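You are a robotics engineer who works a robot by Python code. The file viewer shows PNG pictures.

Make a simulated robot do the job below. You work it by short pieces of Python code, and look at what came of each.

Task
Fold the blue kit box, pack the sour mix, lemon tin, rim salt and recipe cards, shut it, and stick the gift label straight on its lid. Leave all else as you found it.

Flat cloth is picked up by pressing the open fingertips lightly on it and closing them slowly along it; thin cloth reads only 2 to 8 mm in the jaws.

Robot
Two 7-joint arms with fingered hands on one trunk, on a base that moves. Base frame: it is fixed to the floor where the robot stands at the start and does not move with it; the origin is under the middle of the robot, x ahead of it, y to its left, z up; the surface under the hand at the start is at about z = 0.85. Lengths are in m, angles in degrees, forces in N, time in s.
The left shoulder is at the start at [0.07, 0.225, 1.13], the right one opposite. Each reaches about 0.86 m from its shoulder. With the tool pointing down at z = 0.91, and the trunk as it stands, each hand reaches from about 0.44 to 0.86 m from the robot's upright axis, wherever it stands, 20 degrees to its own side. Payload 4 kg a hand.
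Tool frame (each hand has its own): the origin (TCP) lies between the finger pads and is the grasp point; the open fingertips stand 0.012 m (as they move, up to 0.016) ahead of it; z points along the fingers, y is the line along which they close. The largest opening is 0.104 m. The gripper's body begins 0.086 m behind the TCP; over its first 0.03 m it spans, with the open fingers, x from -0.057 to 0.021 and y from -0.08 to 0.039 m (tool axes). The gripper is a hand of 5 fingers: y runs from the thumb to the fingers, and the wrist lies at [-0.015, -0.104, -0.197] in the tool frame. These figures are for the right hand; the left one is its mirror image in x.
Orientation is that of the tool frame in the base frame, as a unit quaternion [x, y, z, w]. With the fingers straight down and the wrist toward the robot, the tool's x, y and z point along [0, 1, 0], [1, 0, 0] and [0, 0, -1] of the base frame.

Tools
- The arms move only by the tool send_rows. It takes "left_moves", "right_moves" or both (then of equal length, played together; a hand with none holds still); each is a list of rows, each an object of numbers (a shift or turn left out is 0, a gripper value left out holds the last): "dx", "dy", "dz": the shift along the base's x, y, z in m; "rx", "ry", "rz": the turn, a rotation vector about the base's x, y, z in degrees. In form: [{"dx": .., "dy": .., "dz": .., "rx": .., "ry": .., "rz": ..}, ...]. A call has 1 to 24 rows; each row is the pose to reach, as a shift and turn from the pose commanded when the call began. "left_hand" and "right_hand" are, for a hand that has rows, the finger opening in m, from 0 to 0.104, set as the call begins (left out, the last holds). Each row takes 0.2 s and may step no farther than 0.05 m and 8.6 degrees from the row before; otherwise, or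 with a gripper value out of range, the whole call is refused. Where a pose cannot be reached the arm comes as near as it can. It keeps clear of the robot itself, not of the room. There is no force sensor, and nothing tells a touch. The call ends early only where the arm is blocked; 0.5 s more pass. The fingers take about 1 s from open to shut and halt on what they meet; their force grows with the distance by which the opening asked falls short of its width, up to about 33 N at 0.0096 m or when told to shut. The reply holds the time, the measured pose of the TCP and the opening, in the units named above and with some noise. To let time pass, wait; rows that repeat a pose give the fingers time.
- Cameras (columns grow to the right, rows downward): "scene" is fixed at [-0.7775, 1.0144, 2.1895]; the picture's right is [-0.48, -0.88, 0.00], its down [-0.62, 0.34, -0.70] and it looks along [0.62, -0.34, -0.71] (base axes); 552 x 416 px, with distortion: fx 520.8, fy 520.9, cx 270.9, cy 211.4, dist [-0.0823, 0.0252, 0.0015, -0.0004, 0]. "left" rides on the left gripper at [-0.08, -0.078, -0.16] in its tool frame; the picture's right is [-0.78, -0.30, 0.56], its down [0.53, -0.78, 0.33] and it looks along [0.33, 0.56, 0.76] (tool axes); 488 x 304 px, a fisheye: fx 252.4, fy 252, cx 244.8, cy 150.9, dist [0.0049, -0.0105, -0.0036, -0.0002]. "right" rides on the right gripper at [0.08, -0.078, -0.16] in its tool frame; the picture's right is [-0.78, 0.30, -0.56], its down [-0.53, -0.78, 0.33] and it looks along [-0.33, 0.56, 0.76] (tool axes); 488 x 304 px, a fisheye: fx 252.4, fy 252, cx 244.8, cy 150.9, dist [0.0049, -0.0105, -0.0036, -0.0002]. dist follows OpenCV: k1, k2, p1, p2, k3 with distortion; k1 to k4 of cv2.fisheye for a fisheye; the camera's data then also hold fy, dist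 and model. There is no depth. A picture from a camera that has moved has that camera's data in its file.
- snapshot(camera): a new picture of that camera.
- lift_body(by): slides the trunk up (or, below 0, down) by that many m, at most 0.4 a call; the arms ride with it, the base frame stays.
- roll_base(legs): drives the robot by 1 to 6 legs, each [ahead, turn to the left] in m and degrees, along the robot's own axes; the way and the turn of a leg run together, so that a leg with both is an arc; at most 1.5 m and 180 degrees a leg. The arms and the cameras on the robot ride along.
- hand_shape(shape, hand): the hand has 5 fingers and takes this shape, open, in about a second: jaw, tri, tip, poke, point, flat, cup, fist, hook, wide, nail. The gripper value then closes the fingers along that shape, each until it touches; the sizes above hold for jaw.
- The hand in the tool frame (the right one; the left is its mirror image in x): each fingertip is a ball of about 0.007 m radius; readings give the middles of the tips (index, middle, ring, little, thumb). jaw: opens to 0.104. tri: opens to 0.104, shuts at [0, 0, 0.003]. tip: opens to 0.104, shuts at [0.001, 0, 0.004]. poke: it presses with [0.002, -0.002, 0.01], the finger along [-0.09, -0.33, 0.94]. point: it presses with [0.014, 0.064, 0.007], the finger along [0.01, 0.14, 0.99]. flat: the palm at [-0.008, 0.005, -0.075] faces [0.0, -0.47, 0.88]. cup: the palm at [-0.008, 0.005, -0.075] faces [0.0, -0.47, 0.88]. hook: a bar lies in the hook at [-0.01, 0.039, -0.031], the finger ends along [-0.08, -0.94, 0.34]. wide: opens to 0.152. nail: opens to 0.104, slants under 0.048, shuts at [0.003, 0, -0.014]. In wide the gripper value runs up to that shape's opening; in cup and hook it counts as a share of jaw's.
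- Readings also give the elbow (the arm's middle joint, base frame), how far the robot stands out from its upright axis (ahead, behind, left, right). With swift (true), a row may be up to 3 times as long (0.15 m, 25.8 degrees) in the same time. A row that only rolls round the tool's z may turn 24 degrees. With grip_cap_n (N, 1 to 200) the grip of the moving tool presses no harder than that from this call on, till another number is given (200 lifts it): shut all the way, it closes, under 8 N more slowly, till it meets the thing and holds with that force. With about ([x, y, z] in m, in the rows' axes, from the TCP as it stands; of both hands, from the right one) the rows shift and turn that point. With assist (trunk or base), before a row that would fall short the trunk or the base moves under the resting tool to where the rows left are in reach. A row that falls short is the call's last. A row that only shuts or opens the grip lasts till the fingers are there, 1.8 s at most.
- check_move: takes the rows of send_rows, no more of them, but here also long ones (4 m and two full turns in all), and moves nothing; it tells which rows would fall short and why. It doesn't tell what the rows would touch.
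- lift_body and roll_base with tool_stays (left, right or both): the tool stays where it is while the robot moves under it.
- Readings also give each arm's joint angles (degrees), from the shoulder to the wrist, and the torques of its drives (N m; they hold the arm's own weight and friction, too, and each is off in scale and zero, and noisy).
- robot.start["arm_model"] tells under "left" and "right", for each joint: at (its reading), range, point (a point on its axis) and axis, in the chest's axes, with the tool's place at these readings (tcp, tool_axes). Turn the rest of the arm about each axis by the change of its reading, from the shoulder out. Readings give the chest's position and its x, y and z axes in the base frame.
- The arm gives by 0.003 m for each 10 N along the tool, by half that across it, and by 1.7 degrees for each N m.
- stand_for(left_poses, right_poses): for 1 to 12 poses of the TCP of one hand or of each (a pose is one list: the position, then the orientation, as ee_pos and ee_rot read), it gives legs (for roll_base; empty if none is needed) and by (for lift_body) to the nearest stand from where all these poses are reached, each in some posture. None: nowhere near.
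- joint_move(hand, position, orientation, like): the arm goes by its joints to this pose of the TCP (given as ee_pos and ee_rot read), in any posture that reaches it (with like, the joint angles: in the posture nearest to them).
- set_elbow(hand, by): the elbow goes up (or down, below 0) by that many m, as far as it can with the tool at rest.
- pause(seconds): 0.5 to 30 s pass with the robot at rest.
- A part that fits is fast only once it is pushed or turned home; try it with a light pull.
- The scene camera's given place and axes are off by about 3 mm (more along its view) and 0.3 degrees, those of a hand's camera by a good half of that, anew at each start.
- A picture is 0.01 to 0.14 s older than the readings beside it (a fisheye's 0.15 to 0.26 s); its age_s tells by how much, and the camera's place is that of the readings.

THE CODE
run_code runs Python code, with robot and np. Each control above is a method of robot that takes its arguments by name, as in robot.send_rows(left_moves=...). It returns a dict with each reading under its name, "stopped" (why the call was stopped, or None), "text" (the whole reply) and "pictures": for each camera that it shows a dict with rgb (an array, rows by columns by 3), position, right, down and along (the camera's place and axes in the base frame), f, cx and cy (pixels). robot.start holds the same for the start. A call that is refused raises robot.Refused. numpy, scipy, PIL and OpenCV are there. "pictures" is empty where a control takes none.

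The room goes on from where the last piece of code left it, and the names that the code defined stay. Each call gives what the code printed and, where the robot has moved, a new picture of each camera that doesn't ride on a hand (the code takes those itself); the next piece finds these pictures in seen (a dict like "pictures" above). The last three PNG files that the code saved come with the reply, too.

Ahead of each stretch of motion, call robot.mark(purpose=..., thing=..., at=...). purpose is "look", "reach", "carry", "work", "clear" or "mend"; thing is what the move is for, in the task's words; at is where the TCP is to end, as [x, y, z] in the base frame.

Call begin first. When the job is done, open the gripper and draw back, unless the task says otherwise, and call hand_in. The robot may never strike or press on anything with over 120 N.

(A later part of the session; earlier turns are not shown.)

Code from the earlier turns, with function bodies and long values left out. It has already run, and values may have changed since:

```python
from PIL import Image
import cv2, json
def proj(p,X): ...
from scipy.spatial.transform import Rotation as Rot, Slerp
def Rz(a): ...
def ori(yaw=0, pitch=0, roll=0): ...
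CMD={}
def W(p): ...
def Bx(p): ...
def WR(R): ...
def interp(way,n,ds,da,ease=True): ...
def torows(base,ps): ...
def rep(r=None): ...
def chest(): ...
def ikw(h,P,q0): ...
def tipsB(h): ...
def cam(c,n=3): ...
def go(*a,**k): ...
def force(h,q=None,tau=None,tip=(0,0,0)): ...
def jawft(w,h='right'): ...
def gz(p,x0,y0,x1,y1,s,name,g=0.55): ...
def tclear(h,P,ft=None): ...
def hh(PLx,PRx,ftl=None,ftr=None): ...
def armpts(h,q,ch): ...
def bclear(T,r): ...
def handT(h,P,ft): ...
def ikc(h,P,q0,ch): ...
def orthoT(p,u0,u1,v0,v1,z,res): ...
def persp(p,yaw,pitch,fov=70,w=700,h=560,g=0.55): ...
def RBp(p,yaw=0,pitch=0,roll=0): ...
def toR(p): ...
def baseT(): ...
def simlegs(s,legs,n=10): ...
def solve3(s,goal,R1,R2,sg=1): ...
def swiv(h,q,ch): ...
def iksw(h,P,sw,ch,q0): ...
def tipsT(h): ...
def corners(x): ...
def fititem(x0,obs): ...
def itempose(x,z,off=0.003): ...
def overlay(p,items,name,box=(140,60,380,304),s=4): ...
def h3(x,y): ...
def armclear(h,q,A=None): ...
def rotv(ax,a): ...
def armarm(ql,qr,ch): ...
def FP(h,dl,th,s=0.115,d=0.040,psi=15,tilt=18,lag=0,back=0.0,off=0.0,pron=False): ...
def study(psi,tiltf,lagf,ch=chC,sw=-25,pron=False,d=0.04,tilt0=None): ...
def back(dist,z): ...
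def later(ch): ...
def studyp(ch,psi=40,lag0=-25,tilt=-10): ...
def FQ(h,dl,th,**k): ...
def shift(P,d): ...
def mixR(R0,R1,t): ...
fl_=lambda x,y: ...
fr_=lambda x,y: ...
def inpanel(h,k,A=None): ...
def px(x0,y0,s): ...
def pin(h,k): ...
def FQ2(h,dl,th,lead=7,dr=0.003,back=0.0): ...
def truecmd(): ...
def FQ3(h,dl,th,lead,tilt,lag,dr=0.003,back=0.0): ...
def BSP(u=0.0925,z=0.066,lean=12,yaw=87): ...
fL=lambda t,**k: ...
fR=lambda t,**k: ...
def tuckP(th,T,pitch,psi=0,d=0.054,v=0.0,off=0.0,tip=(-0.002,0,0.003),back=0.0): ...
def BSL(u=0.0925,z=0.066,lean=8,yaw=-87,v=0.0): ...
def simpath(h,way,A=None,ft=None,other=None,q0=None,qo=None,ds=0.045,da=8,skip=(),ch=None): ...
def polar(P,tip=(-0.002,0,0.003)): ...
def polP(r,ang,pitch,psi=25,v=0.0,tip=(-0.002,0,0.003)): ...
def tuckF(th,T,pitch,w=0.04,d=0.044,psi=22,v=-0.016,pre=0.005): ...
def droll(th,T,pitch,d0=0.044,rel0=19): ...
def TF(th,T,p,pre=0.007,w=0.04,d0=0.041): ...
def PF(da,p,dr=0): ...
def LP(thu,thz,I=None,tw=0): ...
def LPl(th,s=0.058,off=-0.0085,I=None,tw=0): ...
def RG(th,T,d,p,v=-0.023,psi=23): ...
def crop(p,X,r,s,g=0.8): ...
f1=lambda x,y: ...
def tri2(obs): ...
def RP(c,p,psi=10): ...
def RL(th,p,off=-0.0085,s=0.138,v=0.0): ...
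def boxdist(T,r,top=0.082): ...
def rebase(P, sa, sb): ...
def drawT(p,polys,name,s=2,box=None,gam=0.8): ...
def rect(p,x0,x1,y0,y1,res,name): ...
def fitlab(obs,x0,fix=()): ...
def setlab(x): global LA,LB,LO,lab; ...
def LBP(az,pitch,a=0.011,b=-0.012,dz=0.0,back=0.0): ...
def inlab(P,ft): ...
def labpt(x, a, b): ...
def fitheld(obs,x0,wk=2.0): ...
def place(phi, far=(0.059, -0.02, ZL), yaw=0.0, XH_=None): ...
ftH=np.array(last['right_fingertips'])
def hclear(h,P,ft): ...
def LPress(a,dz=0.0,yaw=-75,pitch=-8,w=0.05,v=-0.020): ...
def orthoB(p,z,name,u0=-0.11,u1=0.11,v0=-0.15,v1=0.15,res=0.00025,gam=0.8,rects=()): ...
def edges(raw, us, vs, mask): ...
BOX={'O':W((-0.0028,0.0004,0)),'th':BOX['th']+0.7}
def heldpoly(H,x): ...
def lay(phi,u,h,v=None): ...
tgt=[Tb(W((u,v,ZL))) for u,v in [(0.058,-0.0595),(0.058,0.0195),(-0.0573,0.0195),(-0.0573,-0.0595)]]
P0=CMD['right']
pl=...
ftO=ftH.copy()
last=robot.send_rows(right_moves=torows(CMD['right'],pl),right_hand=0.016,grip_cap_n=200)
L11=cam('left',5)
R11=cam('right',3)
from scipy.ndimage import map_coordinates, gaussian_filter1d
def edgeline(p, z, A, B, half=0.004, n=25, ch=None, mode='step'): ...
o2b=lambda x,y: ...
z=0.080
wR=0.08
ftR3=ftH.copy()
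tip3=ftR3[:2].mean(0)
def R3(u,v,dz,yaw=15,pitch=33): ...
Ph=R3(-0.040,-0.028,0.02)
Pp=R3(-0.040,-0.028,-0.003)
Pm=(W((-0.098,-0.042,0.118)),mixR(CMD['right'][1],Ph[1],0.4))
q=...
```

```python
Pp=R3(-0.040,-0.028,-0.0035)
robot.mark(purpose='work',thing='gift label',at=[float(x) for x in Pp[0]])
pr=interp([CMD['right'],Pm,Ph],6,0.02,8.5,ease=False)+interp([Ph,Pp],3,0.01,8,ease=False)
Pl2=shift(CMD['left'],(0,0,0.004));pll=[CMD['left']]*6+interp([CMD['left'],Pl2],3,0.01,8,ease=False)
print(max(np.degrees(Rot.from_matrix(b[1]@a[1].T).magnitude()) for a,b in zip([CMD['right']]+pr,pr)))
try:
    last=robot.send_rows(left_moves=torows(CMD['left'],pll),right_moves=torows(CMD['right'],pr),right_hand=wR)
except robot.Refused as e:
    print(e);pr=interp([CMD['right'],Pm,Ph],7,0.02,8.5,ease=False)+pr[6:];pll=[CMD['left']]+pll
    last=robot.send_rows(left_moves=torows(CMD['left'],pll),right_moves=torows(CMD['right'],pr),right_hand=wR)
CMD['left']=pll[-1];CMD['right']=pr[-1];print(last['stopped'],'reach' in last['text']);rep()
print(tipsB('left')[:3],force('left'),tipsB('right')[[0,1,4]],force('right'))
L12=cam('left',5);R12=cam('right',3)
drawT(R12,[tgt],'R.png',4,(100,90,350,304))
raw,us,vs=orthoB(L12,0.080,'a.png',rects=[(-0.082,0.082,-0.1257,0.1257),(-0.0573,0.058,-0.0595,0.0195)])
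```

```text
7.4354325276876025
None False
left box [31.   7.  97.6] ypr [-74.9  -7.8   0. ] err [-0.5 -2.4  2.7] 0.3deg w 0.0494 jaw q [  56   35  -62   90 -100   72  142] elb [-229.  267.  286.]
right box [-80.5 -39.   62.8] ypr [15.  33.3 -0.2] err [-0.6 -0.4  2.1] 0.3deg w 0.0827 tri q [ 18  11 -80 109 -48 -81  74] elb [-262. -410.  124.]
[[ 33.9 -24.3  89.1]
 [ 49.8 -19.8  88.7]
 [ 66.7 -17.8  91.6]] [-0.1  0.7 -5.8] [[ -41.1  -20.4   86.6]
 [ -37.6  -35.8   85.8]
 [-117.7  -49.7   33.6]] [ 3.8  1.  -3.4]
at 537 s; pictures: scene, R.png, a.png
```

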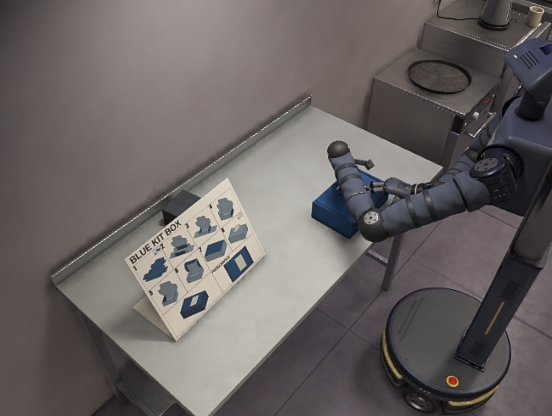

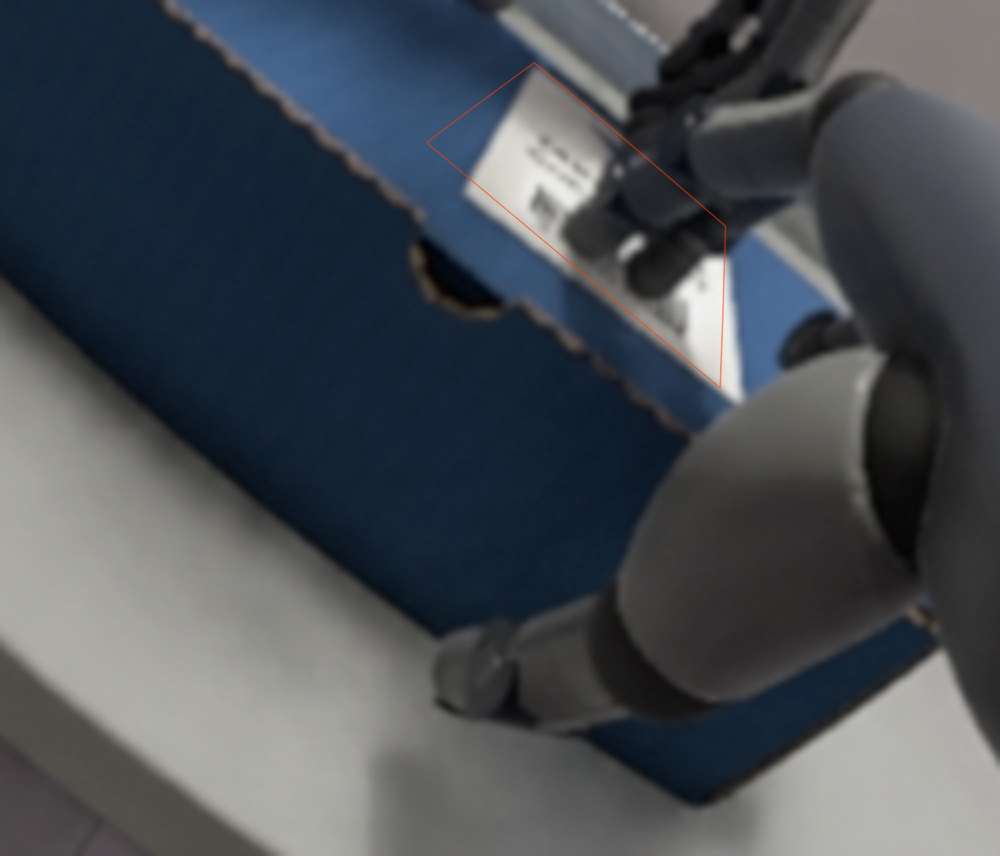

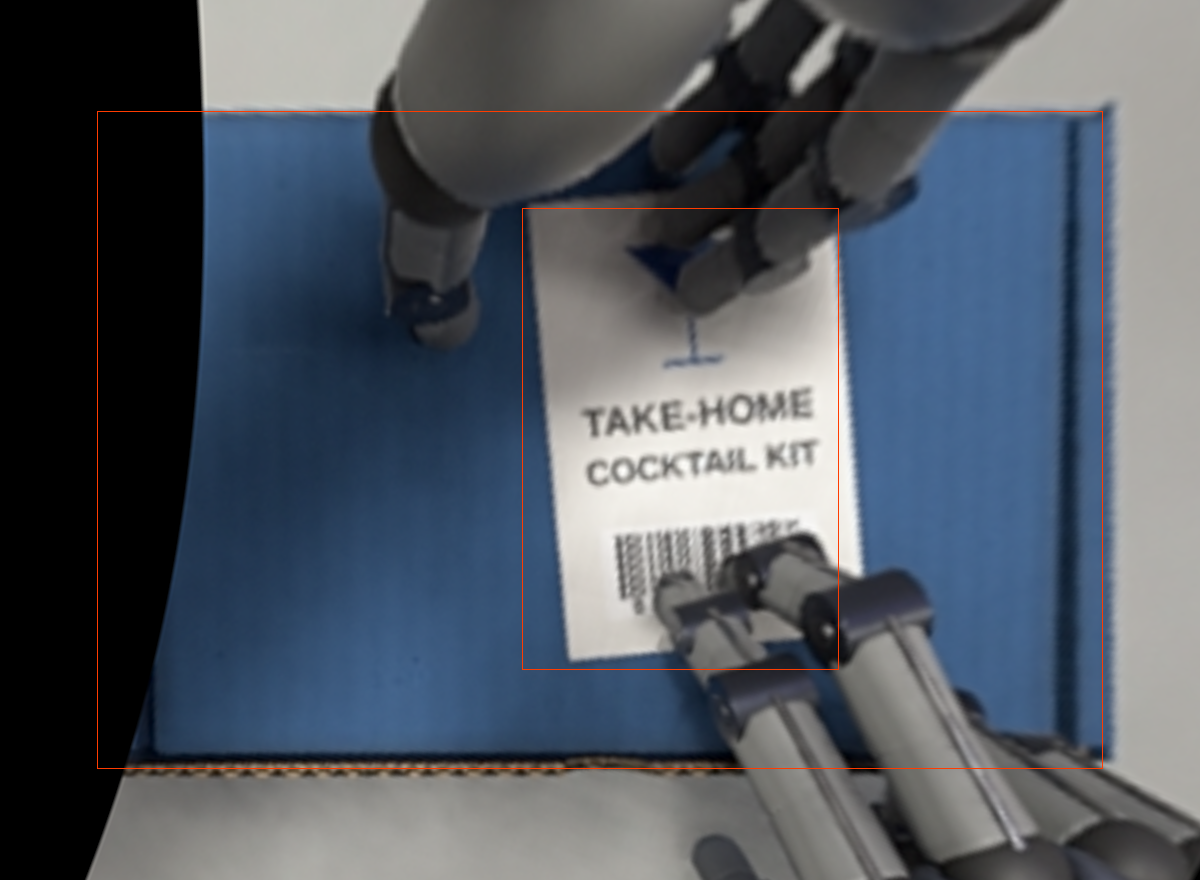

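```python
def labang(p):
    out={}
    for nm,a,b,md in [('label left',(531,240),(562,600),'step'),('label right',(842,260),(858,480),'step'),('box far L',(220,112),(370,112),'step'),('box right',(1113,130),(1110,600),'step'),('lid near',(170,752),(520,753),'step')]:
        out[nm]=edgeline(p,0.080,o2b(*a),o2b(*b),mode=md,half=0.007 if 'label' in nm else 0.004)
    print(out)
labang(L12)
P=shift(CMD['right'],(-0.0005,0.008,-0.0015))
robot.mark(purpose='work',thing='gift label',at=[float(x) for x in P[0]])
go(right=P,ds=0.002,ease=False)
print(tipsB('left')[:3],force('left'),tipsB('right')[[0,1,4]],force('right'))
L13=cam('left',5);labang(L13)
raw,us,vs=orthoB(L13,0.080,'a.png',rects=[(-0.082,0.082,-0.1257,0.1257),(-0.0573,0.058,-0.0595,0.0195)])
```

```text
{'label left': (np.float64(5.25), array([ 5. , 13.3]), np.float64(0.06)), 'label right': (np.float64(4.58), array([ 17.4, -61.5]), np.float64(0.11)), 'box far L': (np.float64(0.06), array([82.3, 76.2]), np.float64(0.16)), 'box right': (np.float64(-0.03), array([  18.7, -128.1]), np.float64(0.21)), 'lid near': (np.float64(0.15), array([-80.9,  63.8]), np.float64(0.09))}
left box [30.7  7.8 97.2] ypr [-74.9  -7.8  -0.2] err [-0.8 -1.7  2.2] 0.3deg w 0.0495 jaw q [  56   35  -62   90 -100   72  142] elb [-229.  267.  286.]
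right box [-79.2 -31.6  62.1] ypr [14.9 33.6 -0.3] err [ 1.1 -0.9  2.9] 0.6deg w 0.081 tri q [ 18   9 -80 108 -48 -81  74] elb [-268. -403.  123.]
[[ 33.5 -23.6  88.6]
 [ 50.2 -17.5  87.7]
 [ 66.4 -17.1  91. ]] [-0.2 -0.  -4.7] [[ -41.5  -11.5   84.9]
 [ -35.9  -29.1   85.4]
 [-116.3  -42.2   32.7]] [ 2.9  2.5 -4.9]
{'label left': (np.float64(5.11), array([ 5. , 13.8]), np.float64(0.06)), 'label right': (np.float64(4.17), array([ 17.4, -61.3]), np.float64(0.15)), 'box far L': (np.float64(-0.05), array([82. , 76.2]), np.float64(0.23)), 'box right': (np.float64(-0.11), array([  18.7, -128.1]), np.float64(0.18)), 'lid near': (np.float64(0.04), array([-80.9,  63.8]), np.float64(0.08))}
at 539 s; pictures: scene, a.png
```

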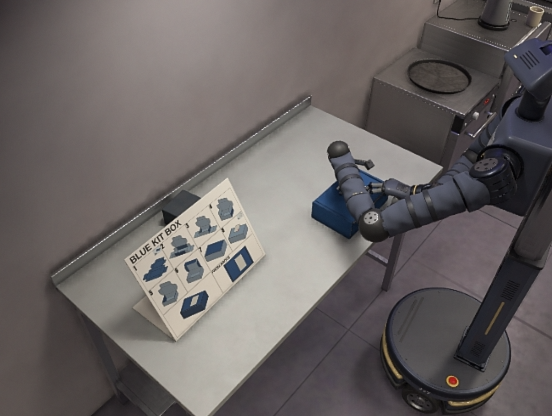

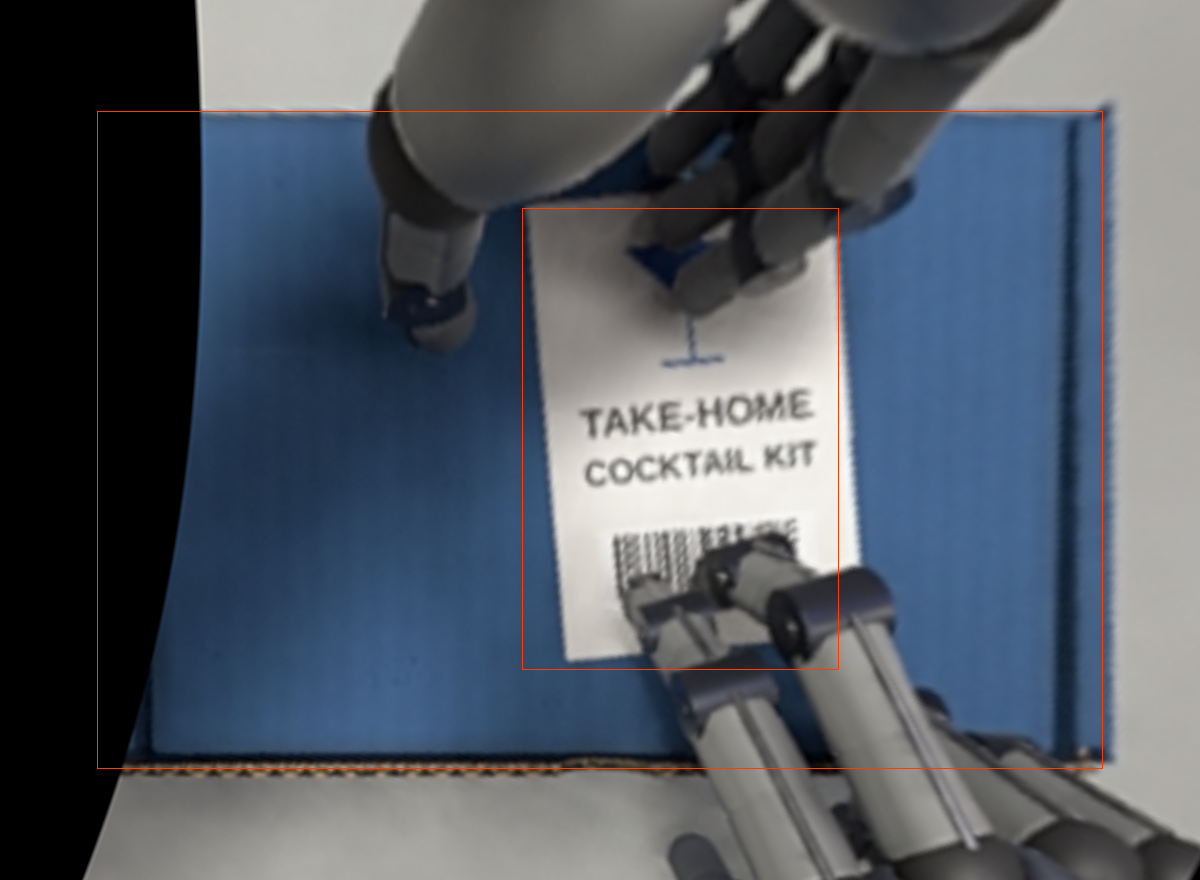

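```python
def R3i(u,v,dz,yaw=15,pitch=33):
    R=WR(ori(yaw,pitch,0));return (W((u,v,0.0795+0.007+dz))-R@ftR3[0],R)
up=shift(CMD['right'],(0,-0.008,0.011));A=R3i(-0.040,-0.072,0.006);B=R3i(-0.040,-0.077,-0.0055);C_=R3i(-0.040,-0.0615,-0.0055)
print(hclear('right',B,ftR3),tclear('right',B,ftR3))
pr=[up]+interp([up,A],3,0.03,8,ease=False)+interp([A,B],2,0.03,8,ease=False)+interp([B,C_],6,0.03,8,ease=False)
robot.mark(purpose='mend',thing='gift label',at=[float(x) for x in C_[0]])
last=robot.send_rows(right_moves=torows(CMD['right'],pr));CMD['right']=pr[-1];print(last['stopped'],'reach' in last['text']);rep()
print(tipsB('left')[:3],force('left'),tipsB('right')[[0,1,4]],force('right'))
L14=cam('left',5);R14=cam('right',3);labang(L14)
raw,us,vs=orthoB(L14,0.080,'a.png',rects=[(-0.082,0.082,-0.1257,0.1257),(-0.0573,0.058,-0.0595,0.0195)])
drawT(R14,[tgt],'R.png',4,(100,90,350,304))
```

```text
[(-8, 'index'), (-8, 'middle'), (22, 'thumb')] ('thumb', 23)
None False
left box [30.3  8.2 97.1] ypr [-74.9  -7.9  -0.2] err [-1.2 -1.3  2.1] 0.3deg w 0.0501 jaw q [  56   35  -62   90 -100   72  142] elb [-229.  267.  286.]
right box [-75.6 -82.7  62.7] ypr [14.7 33.8 -0.1] err [ 1.6 -1.9  4.1] 0.9deg w 0.0831 tri q [ 17  18 -79 115 -48 -80  76] elb [-267. -455.  131.]
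[[ 33.1 -23.2  88.5]
 [ 48.3 -19.4  89. ]
 [ 66.  -16.7  90.9]] [ 0.4 -0.3 -4.5] [[ -37.9  -62.8   85.7]
 [ -32.3  -80.5   86.2]
 [-112.6  -93.1   33.1]] [ 2.9  4.  -7.2]
{'label left': (np.float64(4.99), array([ 5. , 13.7]), np.float64(0.09)), 'label right': (np.float64(4.44), array([ 17.4, -61.2]), np.float64(0.14)), 'box far L': (np.float64(0.17), array([82. , 76.2]), np.float64(0.23)), 'box right': (np.float64(-0.08), array([  18.7, -128. ]), np.float64(0.18)), 'lid near': (np.float64(0.04), array([-80.9,  63.8]), np.float64(0.08))}
at 542 s; pictures: scene, a.png, R.png
```

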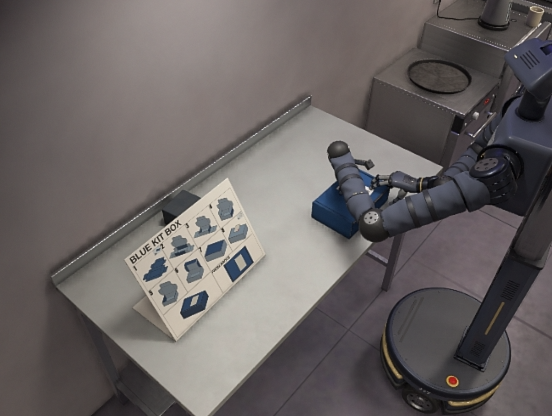

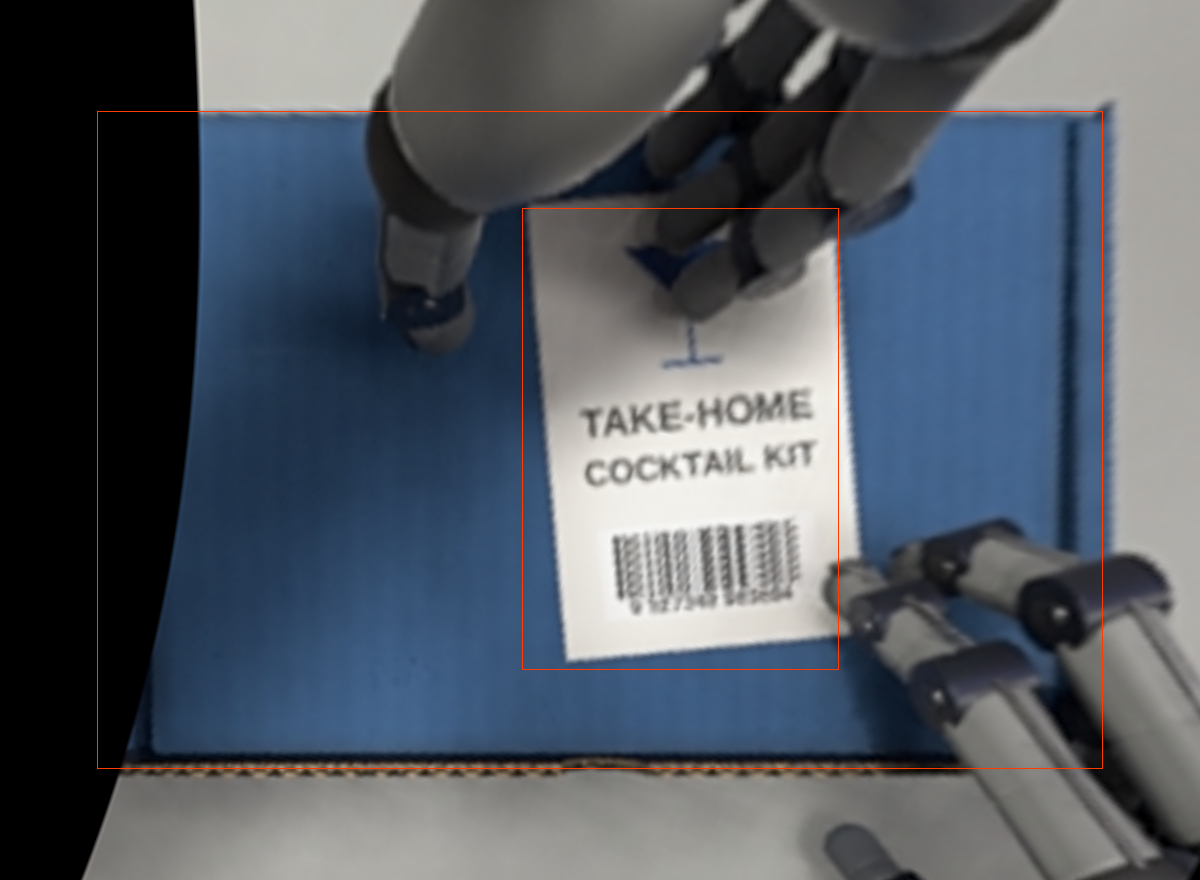

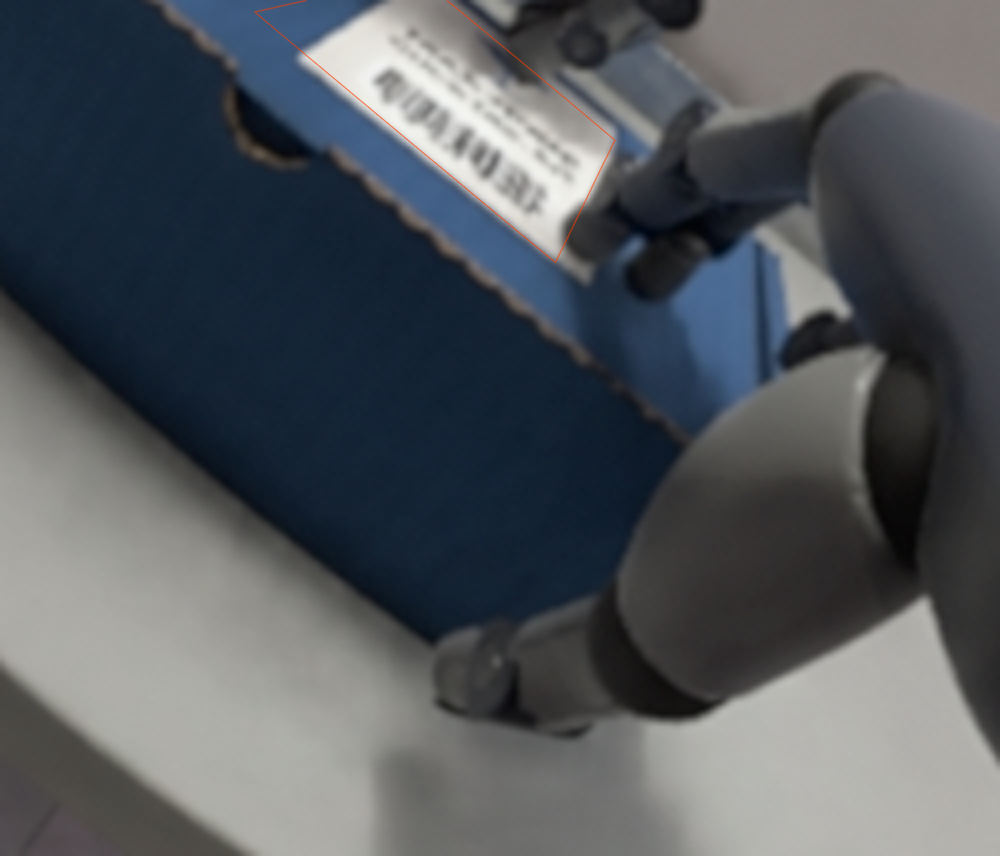

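```python
ftL=np.array(last['left_fingertips']);R_=CMD['left'][1];m0=Bx(CMD['left'][0]+R_@jawft(0.05,'left')[:2].mean(0));print(m0*1000)
def LS(u,v,dz=0.0): return (CMD0[0]+Rz(BOX['th'])@np.array([u-m0[0],v-m0[1],-0.0025+0.035*(u-m0[0])+dz]),R_)
CMD0=CMD['left']
Wl=[LS(0.043,-0.003),LS(0.044,-0.041),LS(0.004,-0.043),LS(0.0,-0.007),LS(-0.030,-0.007)]
q=np.array(last['left_joint angles'])
for P in Wl:
    q,e,_=ikw('left',P,q);print(q.round().astype(int),round(e*1000),hh(P,CMD['right']),armarm(q,np.array(last['right_joint angles']),chest()))
```

```text
[ 42.  -20.   86.8]
[ 55  36 -62  89 -99  72 139] 0 (77, 'index', 'index') 270
[  56   32  -63   89 -102   72  144] 0 (62, 'index', 'index') 262
[  53   37  -64   99 -104   71  149] 0 (23, 'index', 'index') 254
[  52   41  -62   99 -101   71  145] 0 (44, 'iPIP', 'iPIP') 274
[  50   45  -62  106 -102   69  148] 0 (21, 'iPIP', 'iPIP') 258
at 542 s; pictures: none, as the robot has not moved
```

```python
robot.mark(purpose='work',thing='gift label',at=[float(x) for x in Wl[-1][0]])
go(left=Wl,ds=0.011,ease=False)
print(tipsB('left')[:3],force('left'),force('right'))
L15=cam('left',5)
raw,us,vs=orthoB(L15,0.080,'a.png',rects=[(-0.082,0.082,-0.1257,0.1257),(-0.0573,0.058,-0.0595,0.0195)])
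R15=cam('right',3);drawT(R15,[tgt],'R.png',2)
```

```text
left box [-41.2  21.8  93.3] ypr [-74.5  -7.7   0.1] err [-0.7 -0.7  3.4] 0.6deg w 0.0488 jaw q [  50   45  -62  106 -102   70  149] elb [-275.  308.  287.]
right box [-75.3 -82.1  62.8] ypr [14.7 33.8 -0.1] err [ 1.8 -1.3  4.2] 0.9deg w 0.0823 tri q [ 17  18 -79 115 -48 -80  76] elb [-264. -454.  133.]
[[-38.1  -9.6  84.8]
 [-22.7  -3.1  85.1]
 [ -5.3  -2.9  87.3]] [-2.4 -0.6 -7.4] [ 2.5  3.  -7.8]
at 545 s; pictures: scene, a.png, R.png
```

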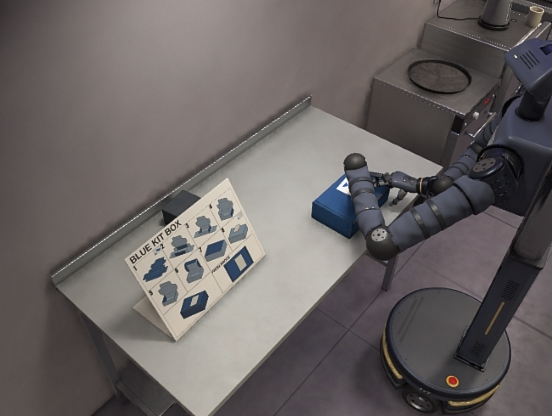

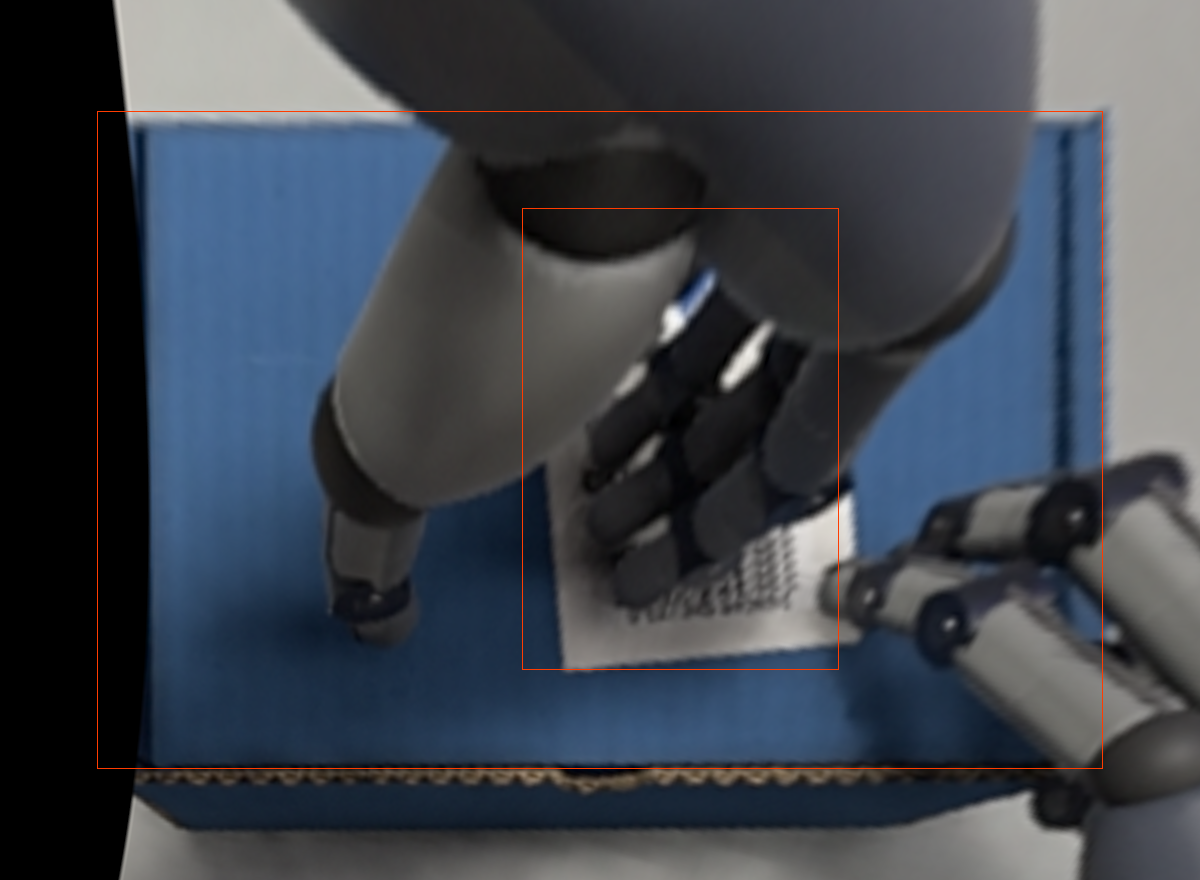

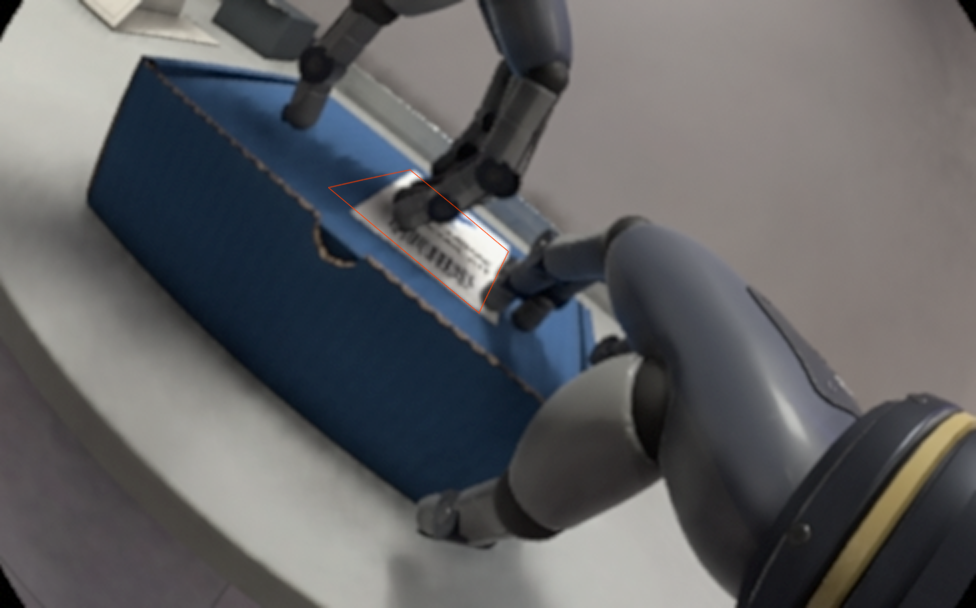

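```python
Wl=[shift(CMD['left'],(0,0.008,0.04)),(W((0.03,0.10,0.24)),WR(ori(-60,-5,0)))]
Wr=[shift(CMD['right'],(-0.015,-0.005,0.04)),(W((-0.13,-0.17,0.21)),WR(ori(25,40,0)))]
r=go(left=Wl,right=Wr,check=True)
if 'every row is in reach' in r['text']:
    robot.mark(purpose='clear',thing='blue kit box',at=[float(x) for x in Wr[-1][0]])
    go(left=Wl,right=Wr,lw=0.09,rw=0.09,ds=0.035)
    L16=cam('left',5);R16=cam('right',5);S16=cam('scene',3)
    raw,us,vs=orthoB(L16,0.079,'a.png',rects=[(-0.0573,0.058,-0.0595,0.0195)])
    gz(R16,0,0,488,304,2,'b.png',0.6);gz(S16,100,100,460,360,3,'c.png',0.8)
```

```text
6 rows; right hand would fall short: row 4, 5, 6 (row 4: the arm would meet the robot's body; short by 0.03 m and 3.0 degrees; the last pose is in reach with the trunk moved by 0.1 m; with assist the robot looks for a place from which the rows are in reach)
left fingertips at the last pose, as now bent (base frame): [[0.272, 0.191, 1.084], [0.281, 0.205, 1.084], [0.295, 0.217, 1.087], [0.306, 0.226, 1.1], [0.226, 0.236, 1.091]]
right fingertips at the last pose, as now bent (base frame): [[0.22, -0.06, 1.087], [0.233, -0.072, 1.087], [0.19, -0.141, 1.097], [0.194, -0.152, 1.102], [0.176, -0.119, 1.026]]
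at 545 s; pictures: scene
```

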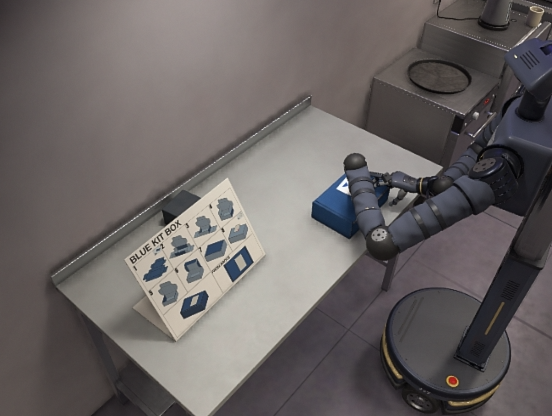

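```python
Wr=[shift(CMD['right'],(-0.008,-0.005,0.05)),(W((-0.07,-0.13,0.16)),WR(ori(22,38,0))),(W((-0.03,-0.23,0.21)),WR(ori(30,45,0)))]
print([hclear('right',P,np.array(last['right_fingertips']))[0] for P in interp([CMD['right']]+Wr,8,0.035,8)])
r=go(left=Wl,right=Wr,check=True)
if 'every row is in reach' in r['text']:
    robot.mark(purpose='clear',thing='blue kit box',at=[float(x) for x in Wr[-1][0]])
    go(left=Wl,right=Wr,lw=0.09,rw=0.09,ds=0.035)
    L16=cam('left',5);R16=cam('right',5);S16=cam('scene',3)
    raw,us,vs=orthoB(L16,0.079,'a.png',rects=[(-0.0573,0.058,-0.0595,0.0195)])
    gz(R16,0,0,488,304,2,'b.png',0.6);gz(S16,100,100,460,360,3,'c.png',0.8)
```

```text
[(16, 'index'), (30, 'thumb'), (29, 'thumb'), (45, 'thumb'), (68, 'thumb'), (96, 'thumb'), (121, 'thumb'), (143, 'thumb')]
7 rows; every row is in reach
left fingertips at the last pose, as now bent (base frame): [[0.272, 0.191, 1.084], [0.281, 0.205, 1.084], [0.295, 0.217, 1.087], [0.306, 0.226, 1.1], [0.226, 0.236, 1.091]]
right fingertips at the last pose, as now bent (base frame): [[0.331, -0.08, 1.09], [0.344, -0.091, 1.09], [0.307, -0.164, 1.094], [0.312, -0.175, 1.098], [0.295, -0.139, 1.024]]
left box [ 32.8  98.6 241.1] ypr [-60.   -4.9   0.2] err [ 2.8 -1.4  1.1] 0.2deg w 0.0915 jaw q [ 64  48 -52  97 -91  81 154] elb [-260.  325.  350.]
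right box [ -27.8 -228.7  209.3] ypr [30.2 45.2  0.3] err [ 2.2  1.3 -0.7] 0.4deg w 0.0896 tri q [ 23  62 -65 144 -35 -53  84] elb [-259. -653.  286.]
at 548 s; pictures: scene, a.png, b.png, c.png
```

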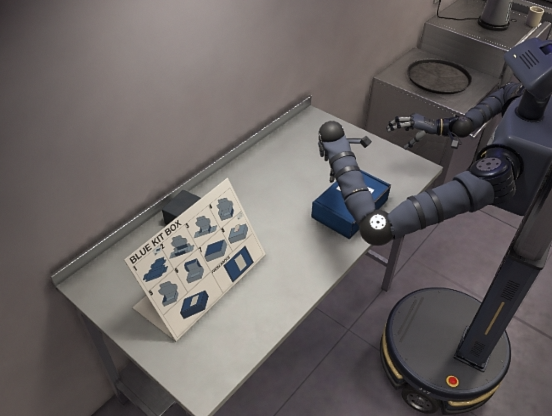

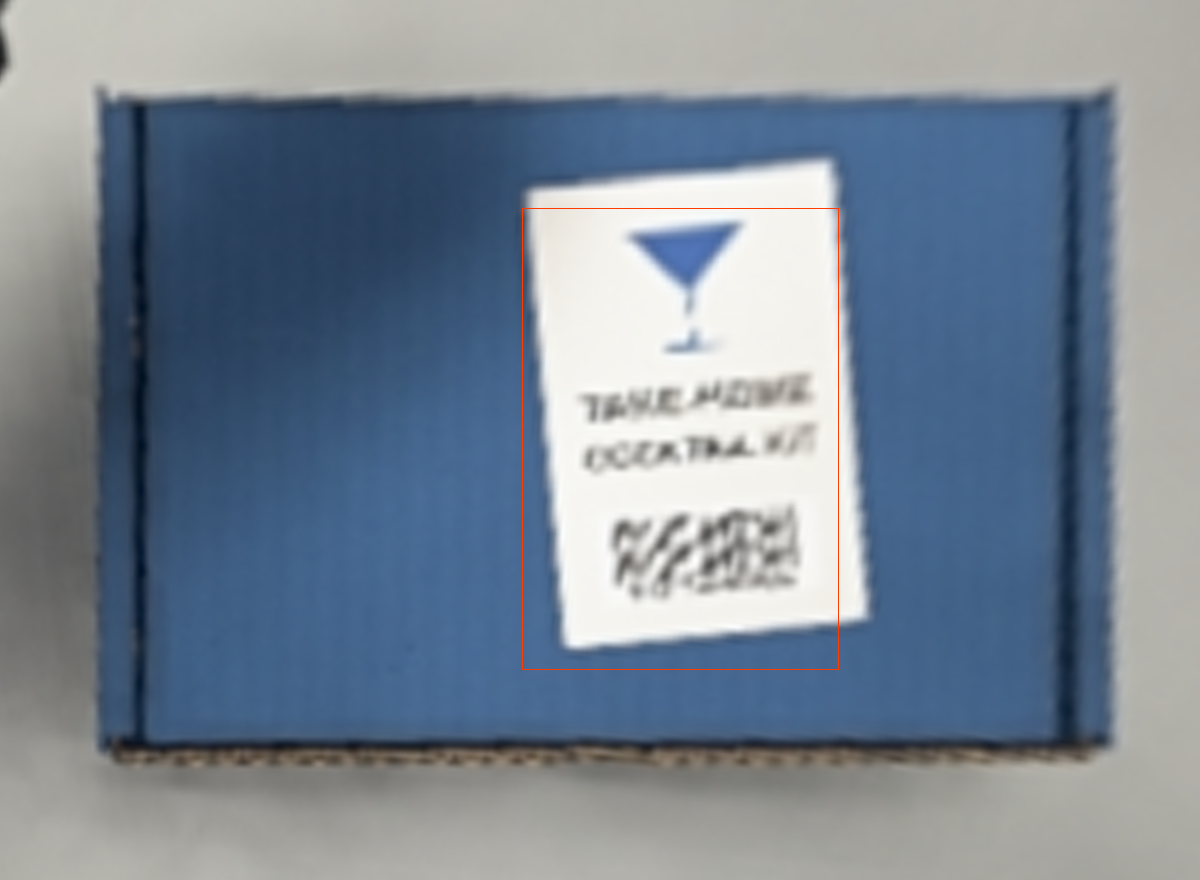

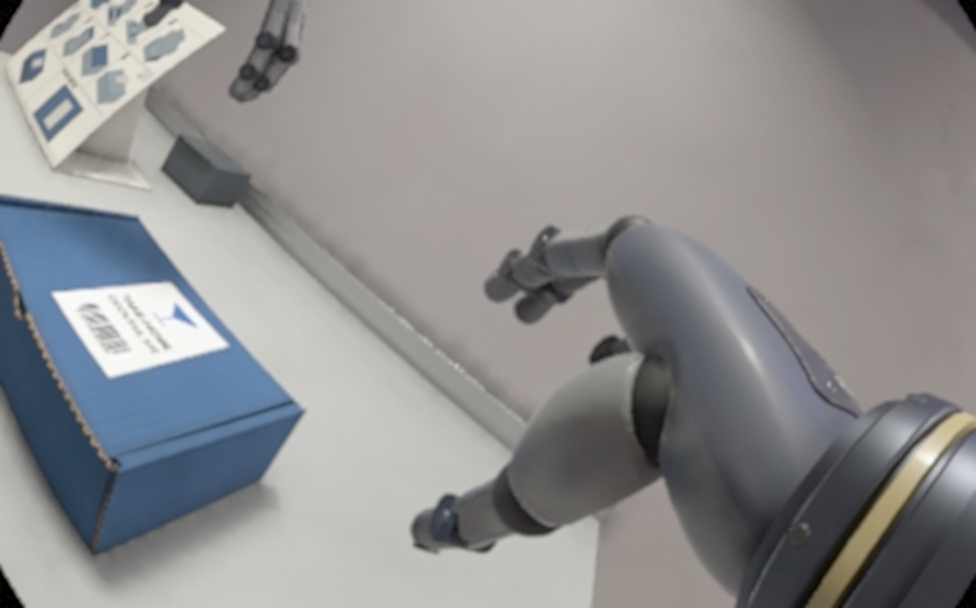

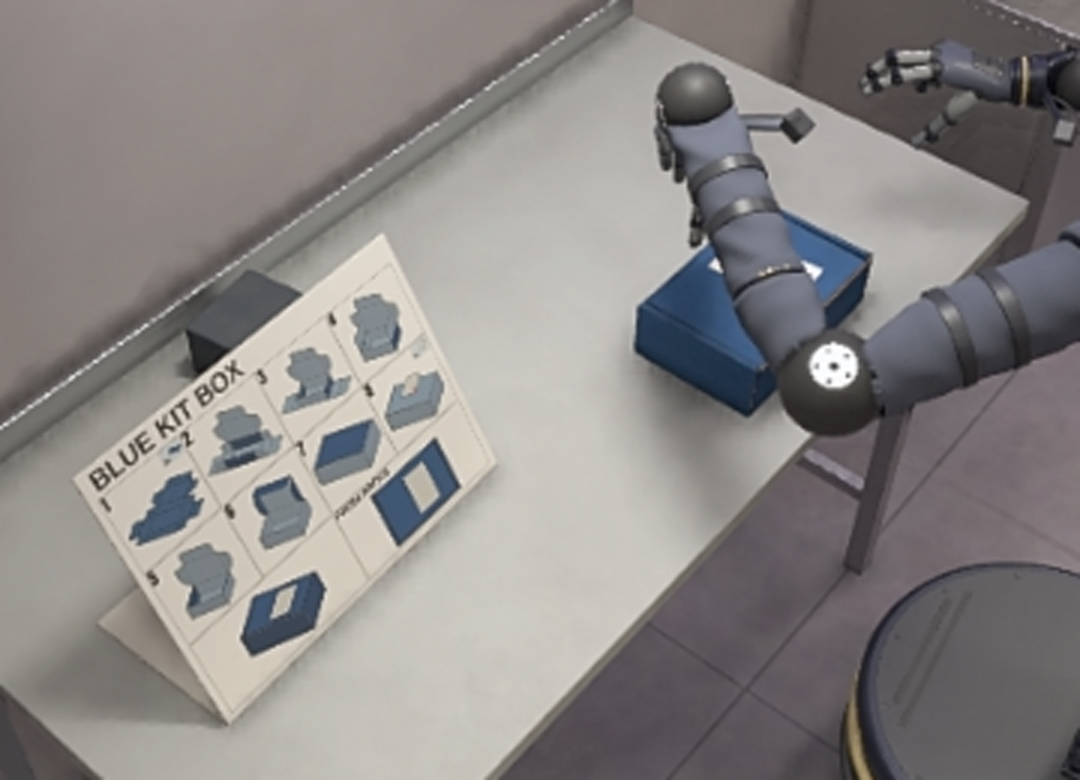

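```python
for nm,a,b,md in [('label left',(528,210),(563,630),'step'),('label right',(838,180),(869,600),'step'),('label near',(585,649),(850,621),'step'),('label far',(545,185),(815,158),'step'),('box far',(170,99),(1040,98),'step'),('box left',(100,130),(101,720),'step'),('box right',(1114,120),(1112,720),'step'),('lid near',(170,742),(1040,740),'step')]:
    print(nm,edgeline(L16,0.079,o2b(*a),o2b(*b),mode=md,half=0.003,n=41))
A0=robot.start['pictures']['scene']['rgb'].astype(np.uint8);A1=S16['rgb'].astype(np.uint8)
Image.fromarray(np.hstack([cv2.resize(x,None,fx=1.5,fy=1.5,interpolation=cv2.INTER_CUBIC) for x in (A0,A1)])).save('a.png')
```

```text
label left (np.float64(4.93), array([ 5. , 13.6]), np.float64(0.29))
label right (np.float64(4.24), array([ 12.4, -62.5]), np.float64(0.25))
label near (np.float64(5.65), array([-48.4, -29.3]), np.float64(0.17))
label far (np.float64(6.04), array([ 66.2, -20.1]), np.float64(0.21))
box far (np.float64(-0.02), array([85.9, -1.2]), np.float64(0.39))
box left (np.float64(-0.26), array([  3.7, 125.7]), np.float64(0.3))
box right (np.float64(-0.16), array([   5. , -128.3]), np.float64(0.29))
lid near (np.float64(0.18), array([-76.7,  -1.3]), np.float64(1.07))
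at 548 s; pictures: a.png
```

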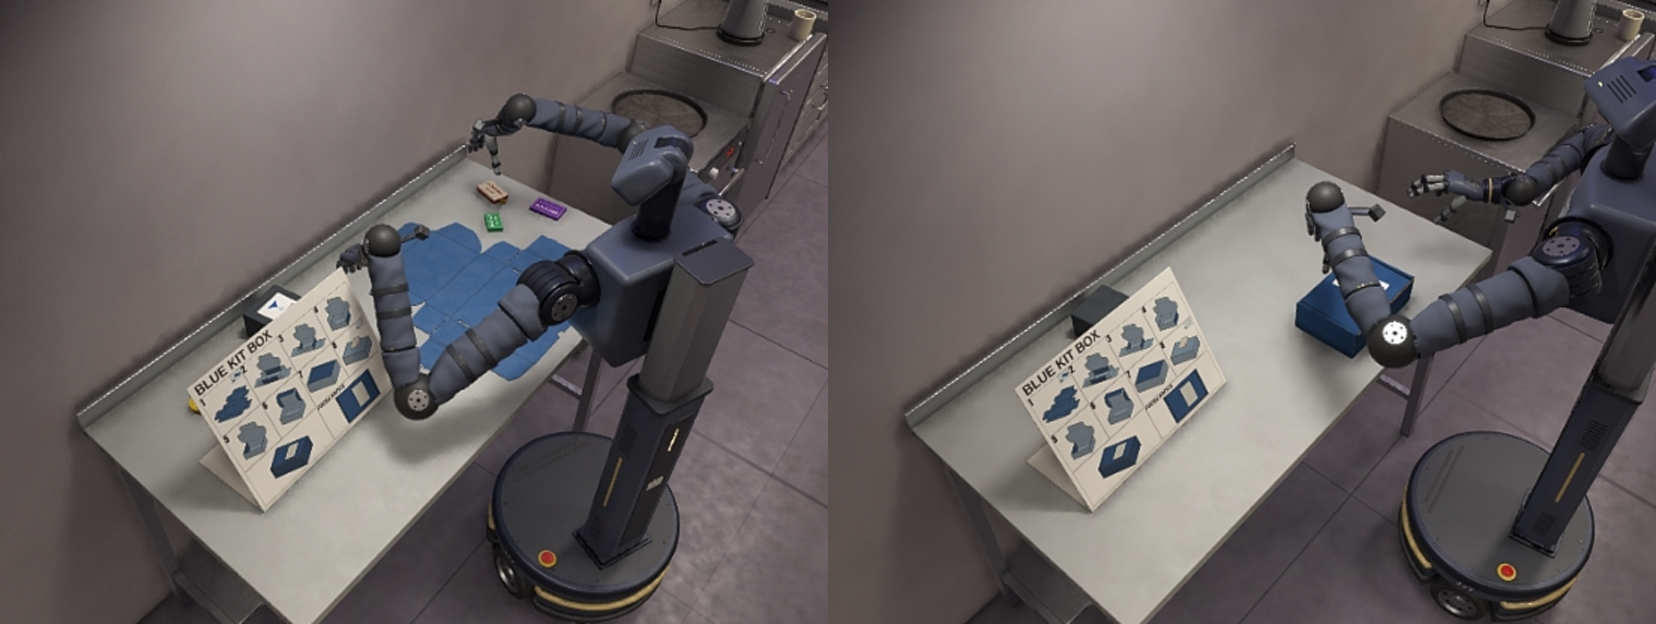

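Request:
hand_in()

```text
Handed in.
```

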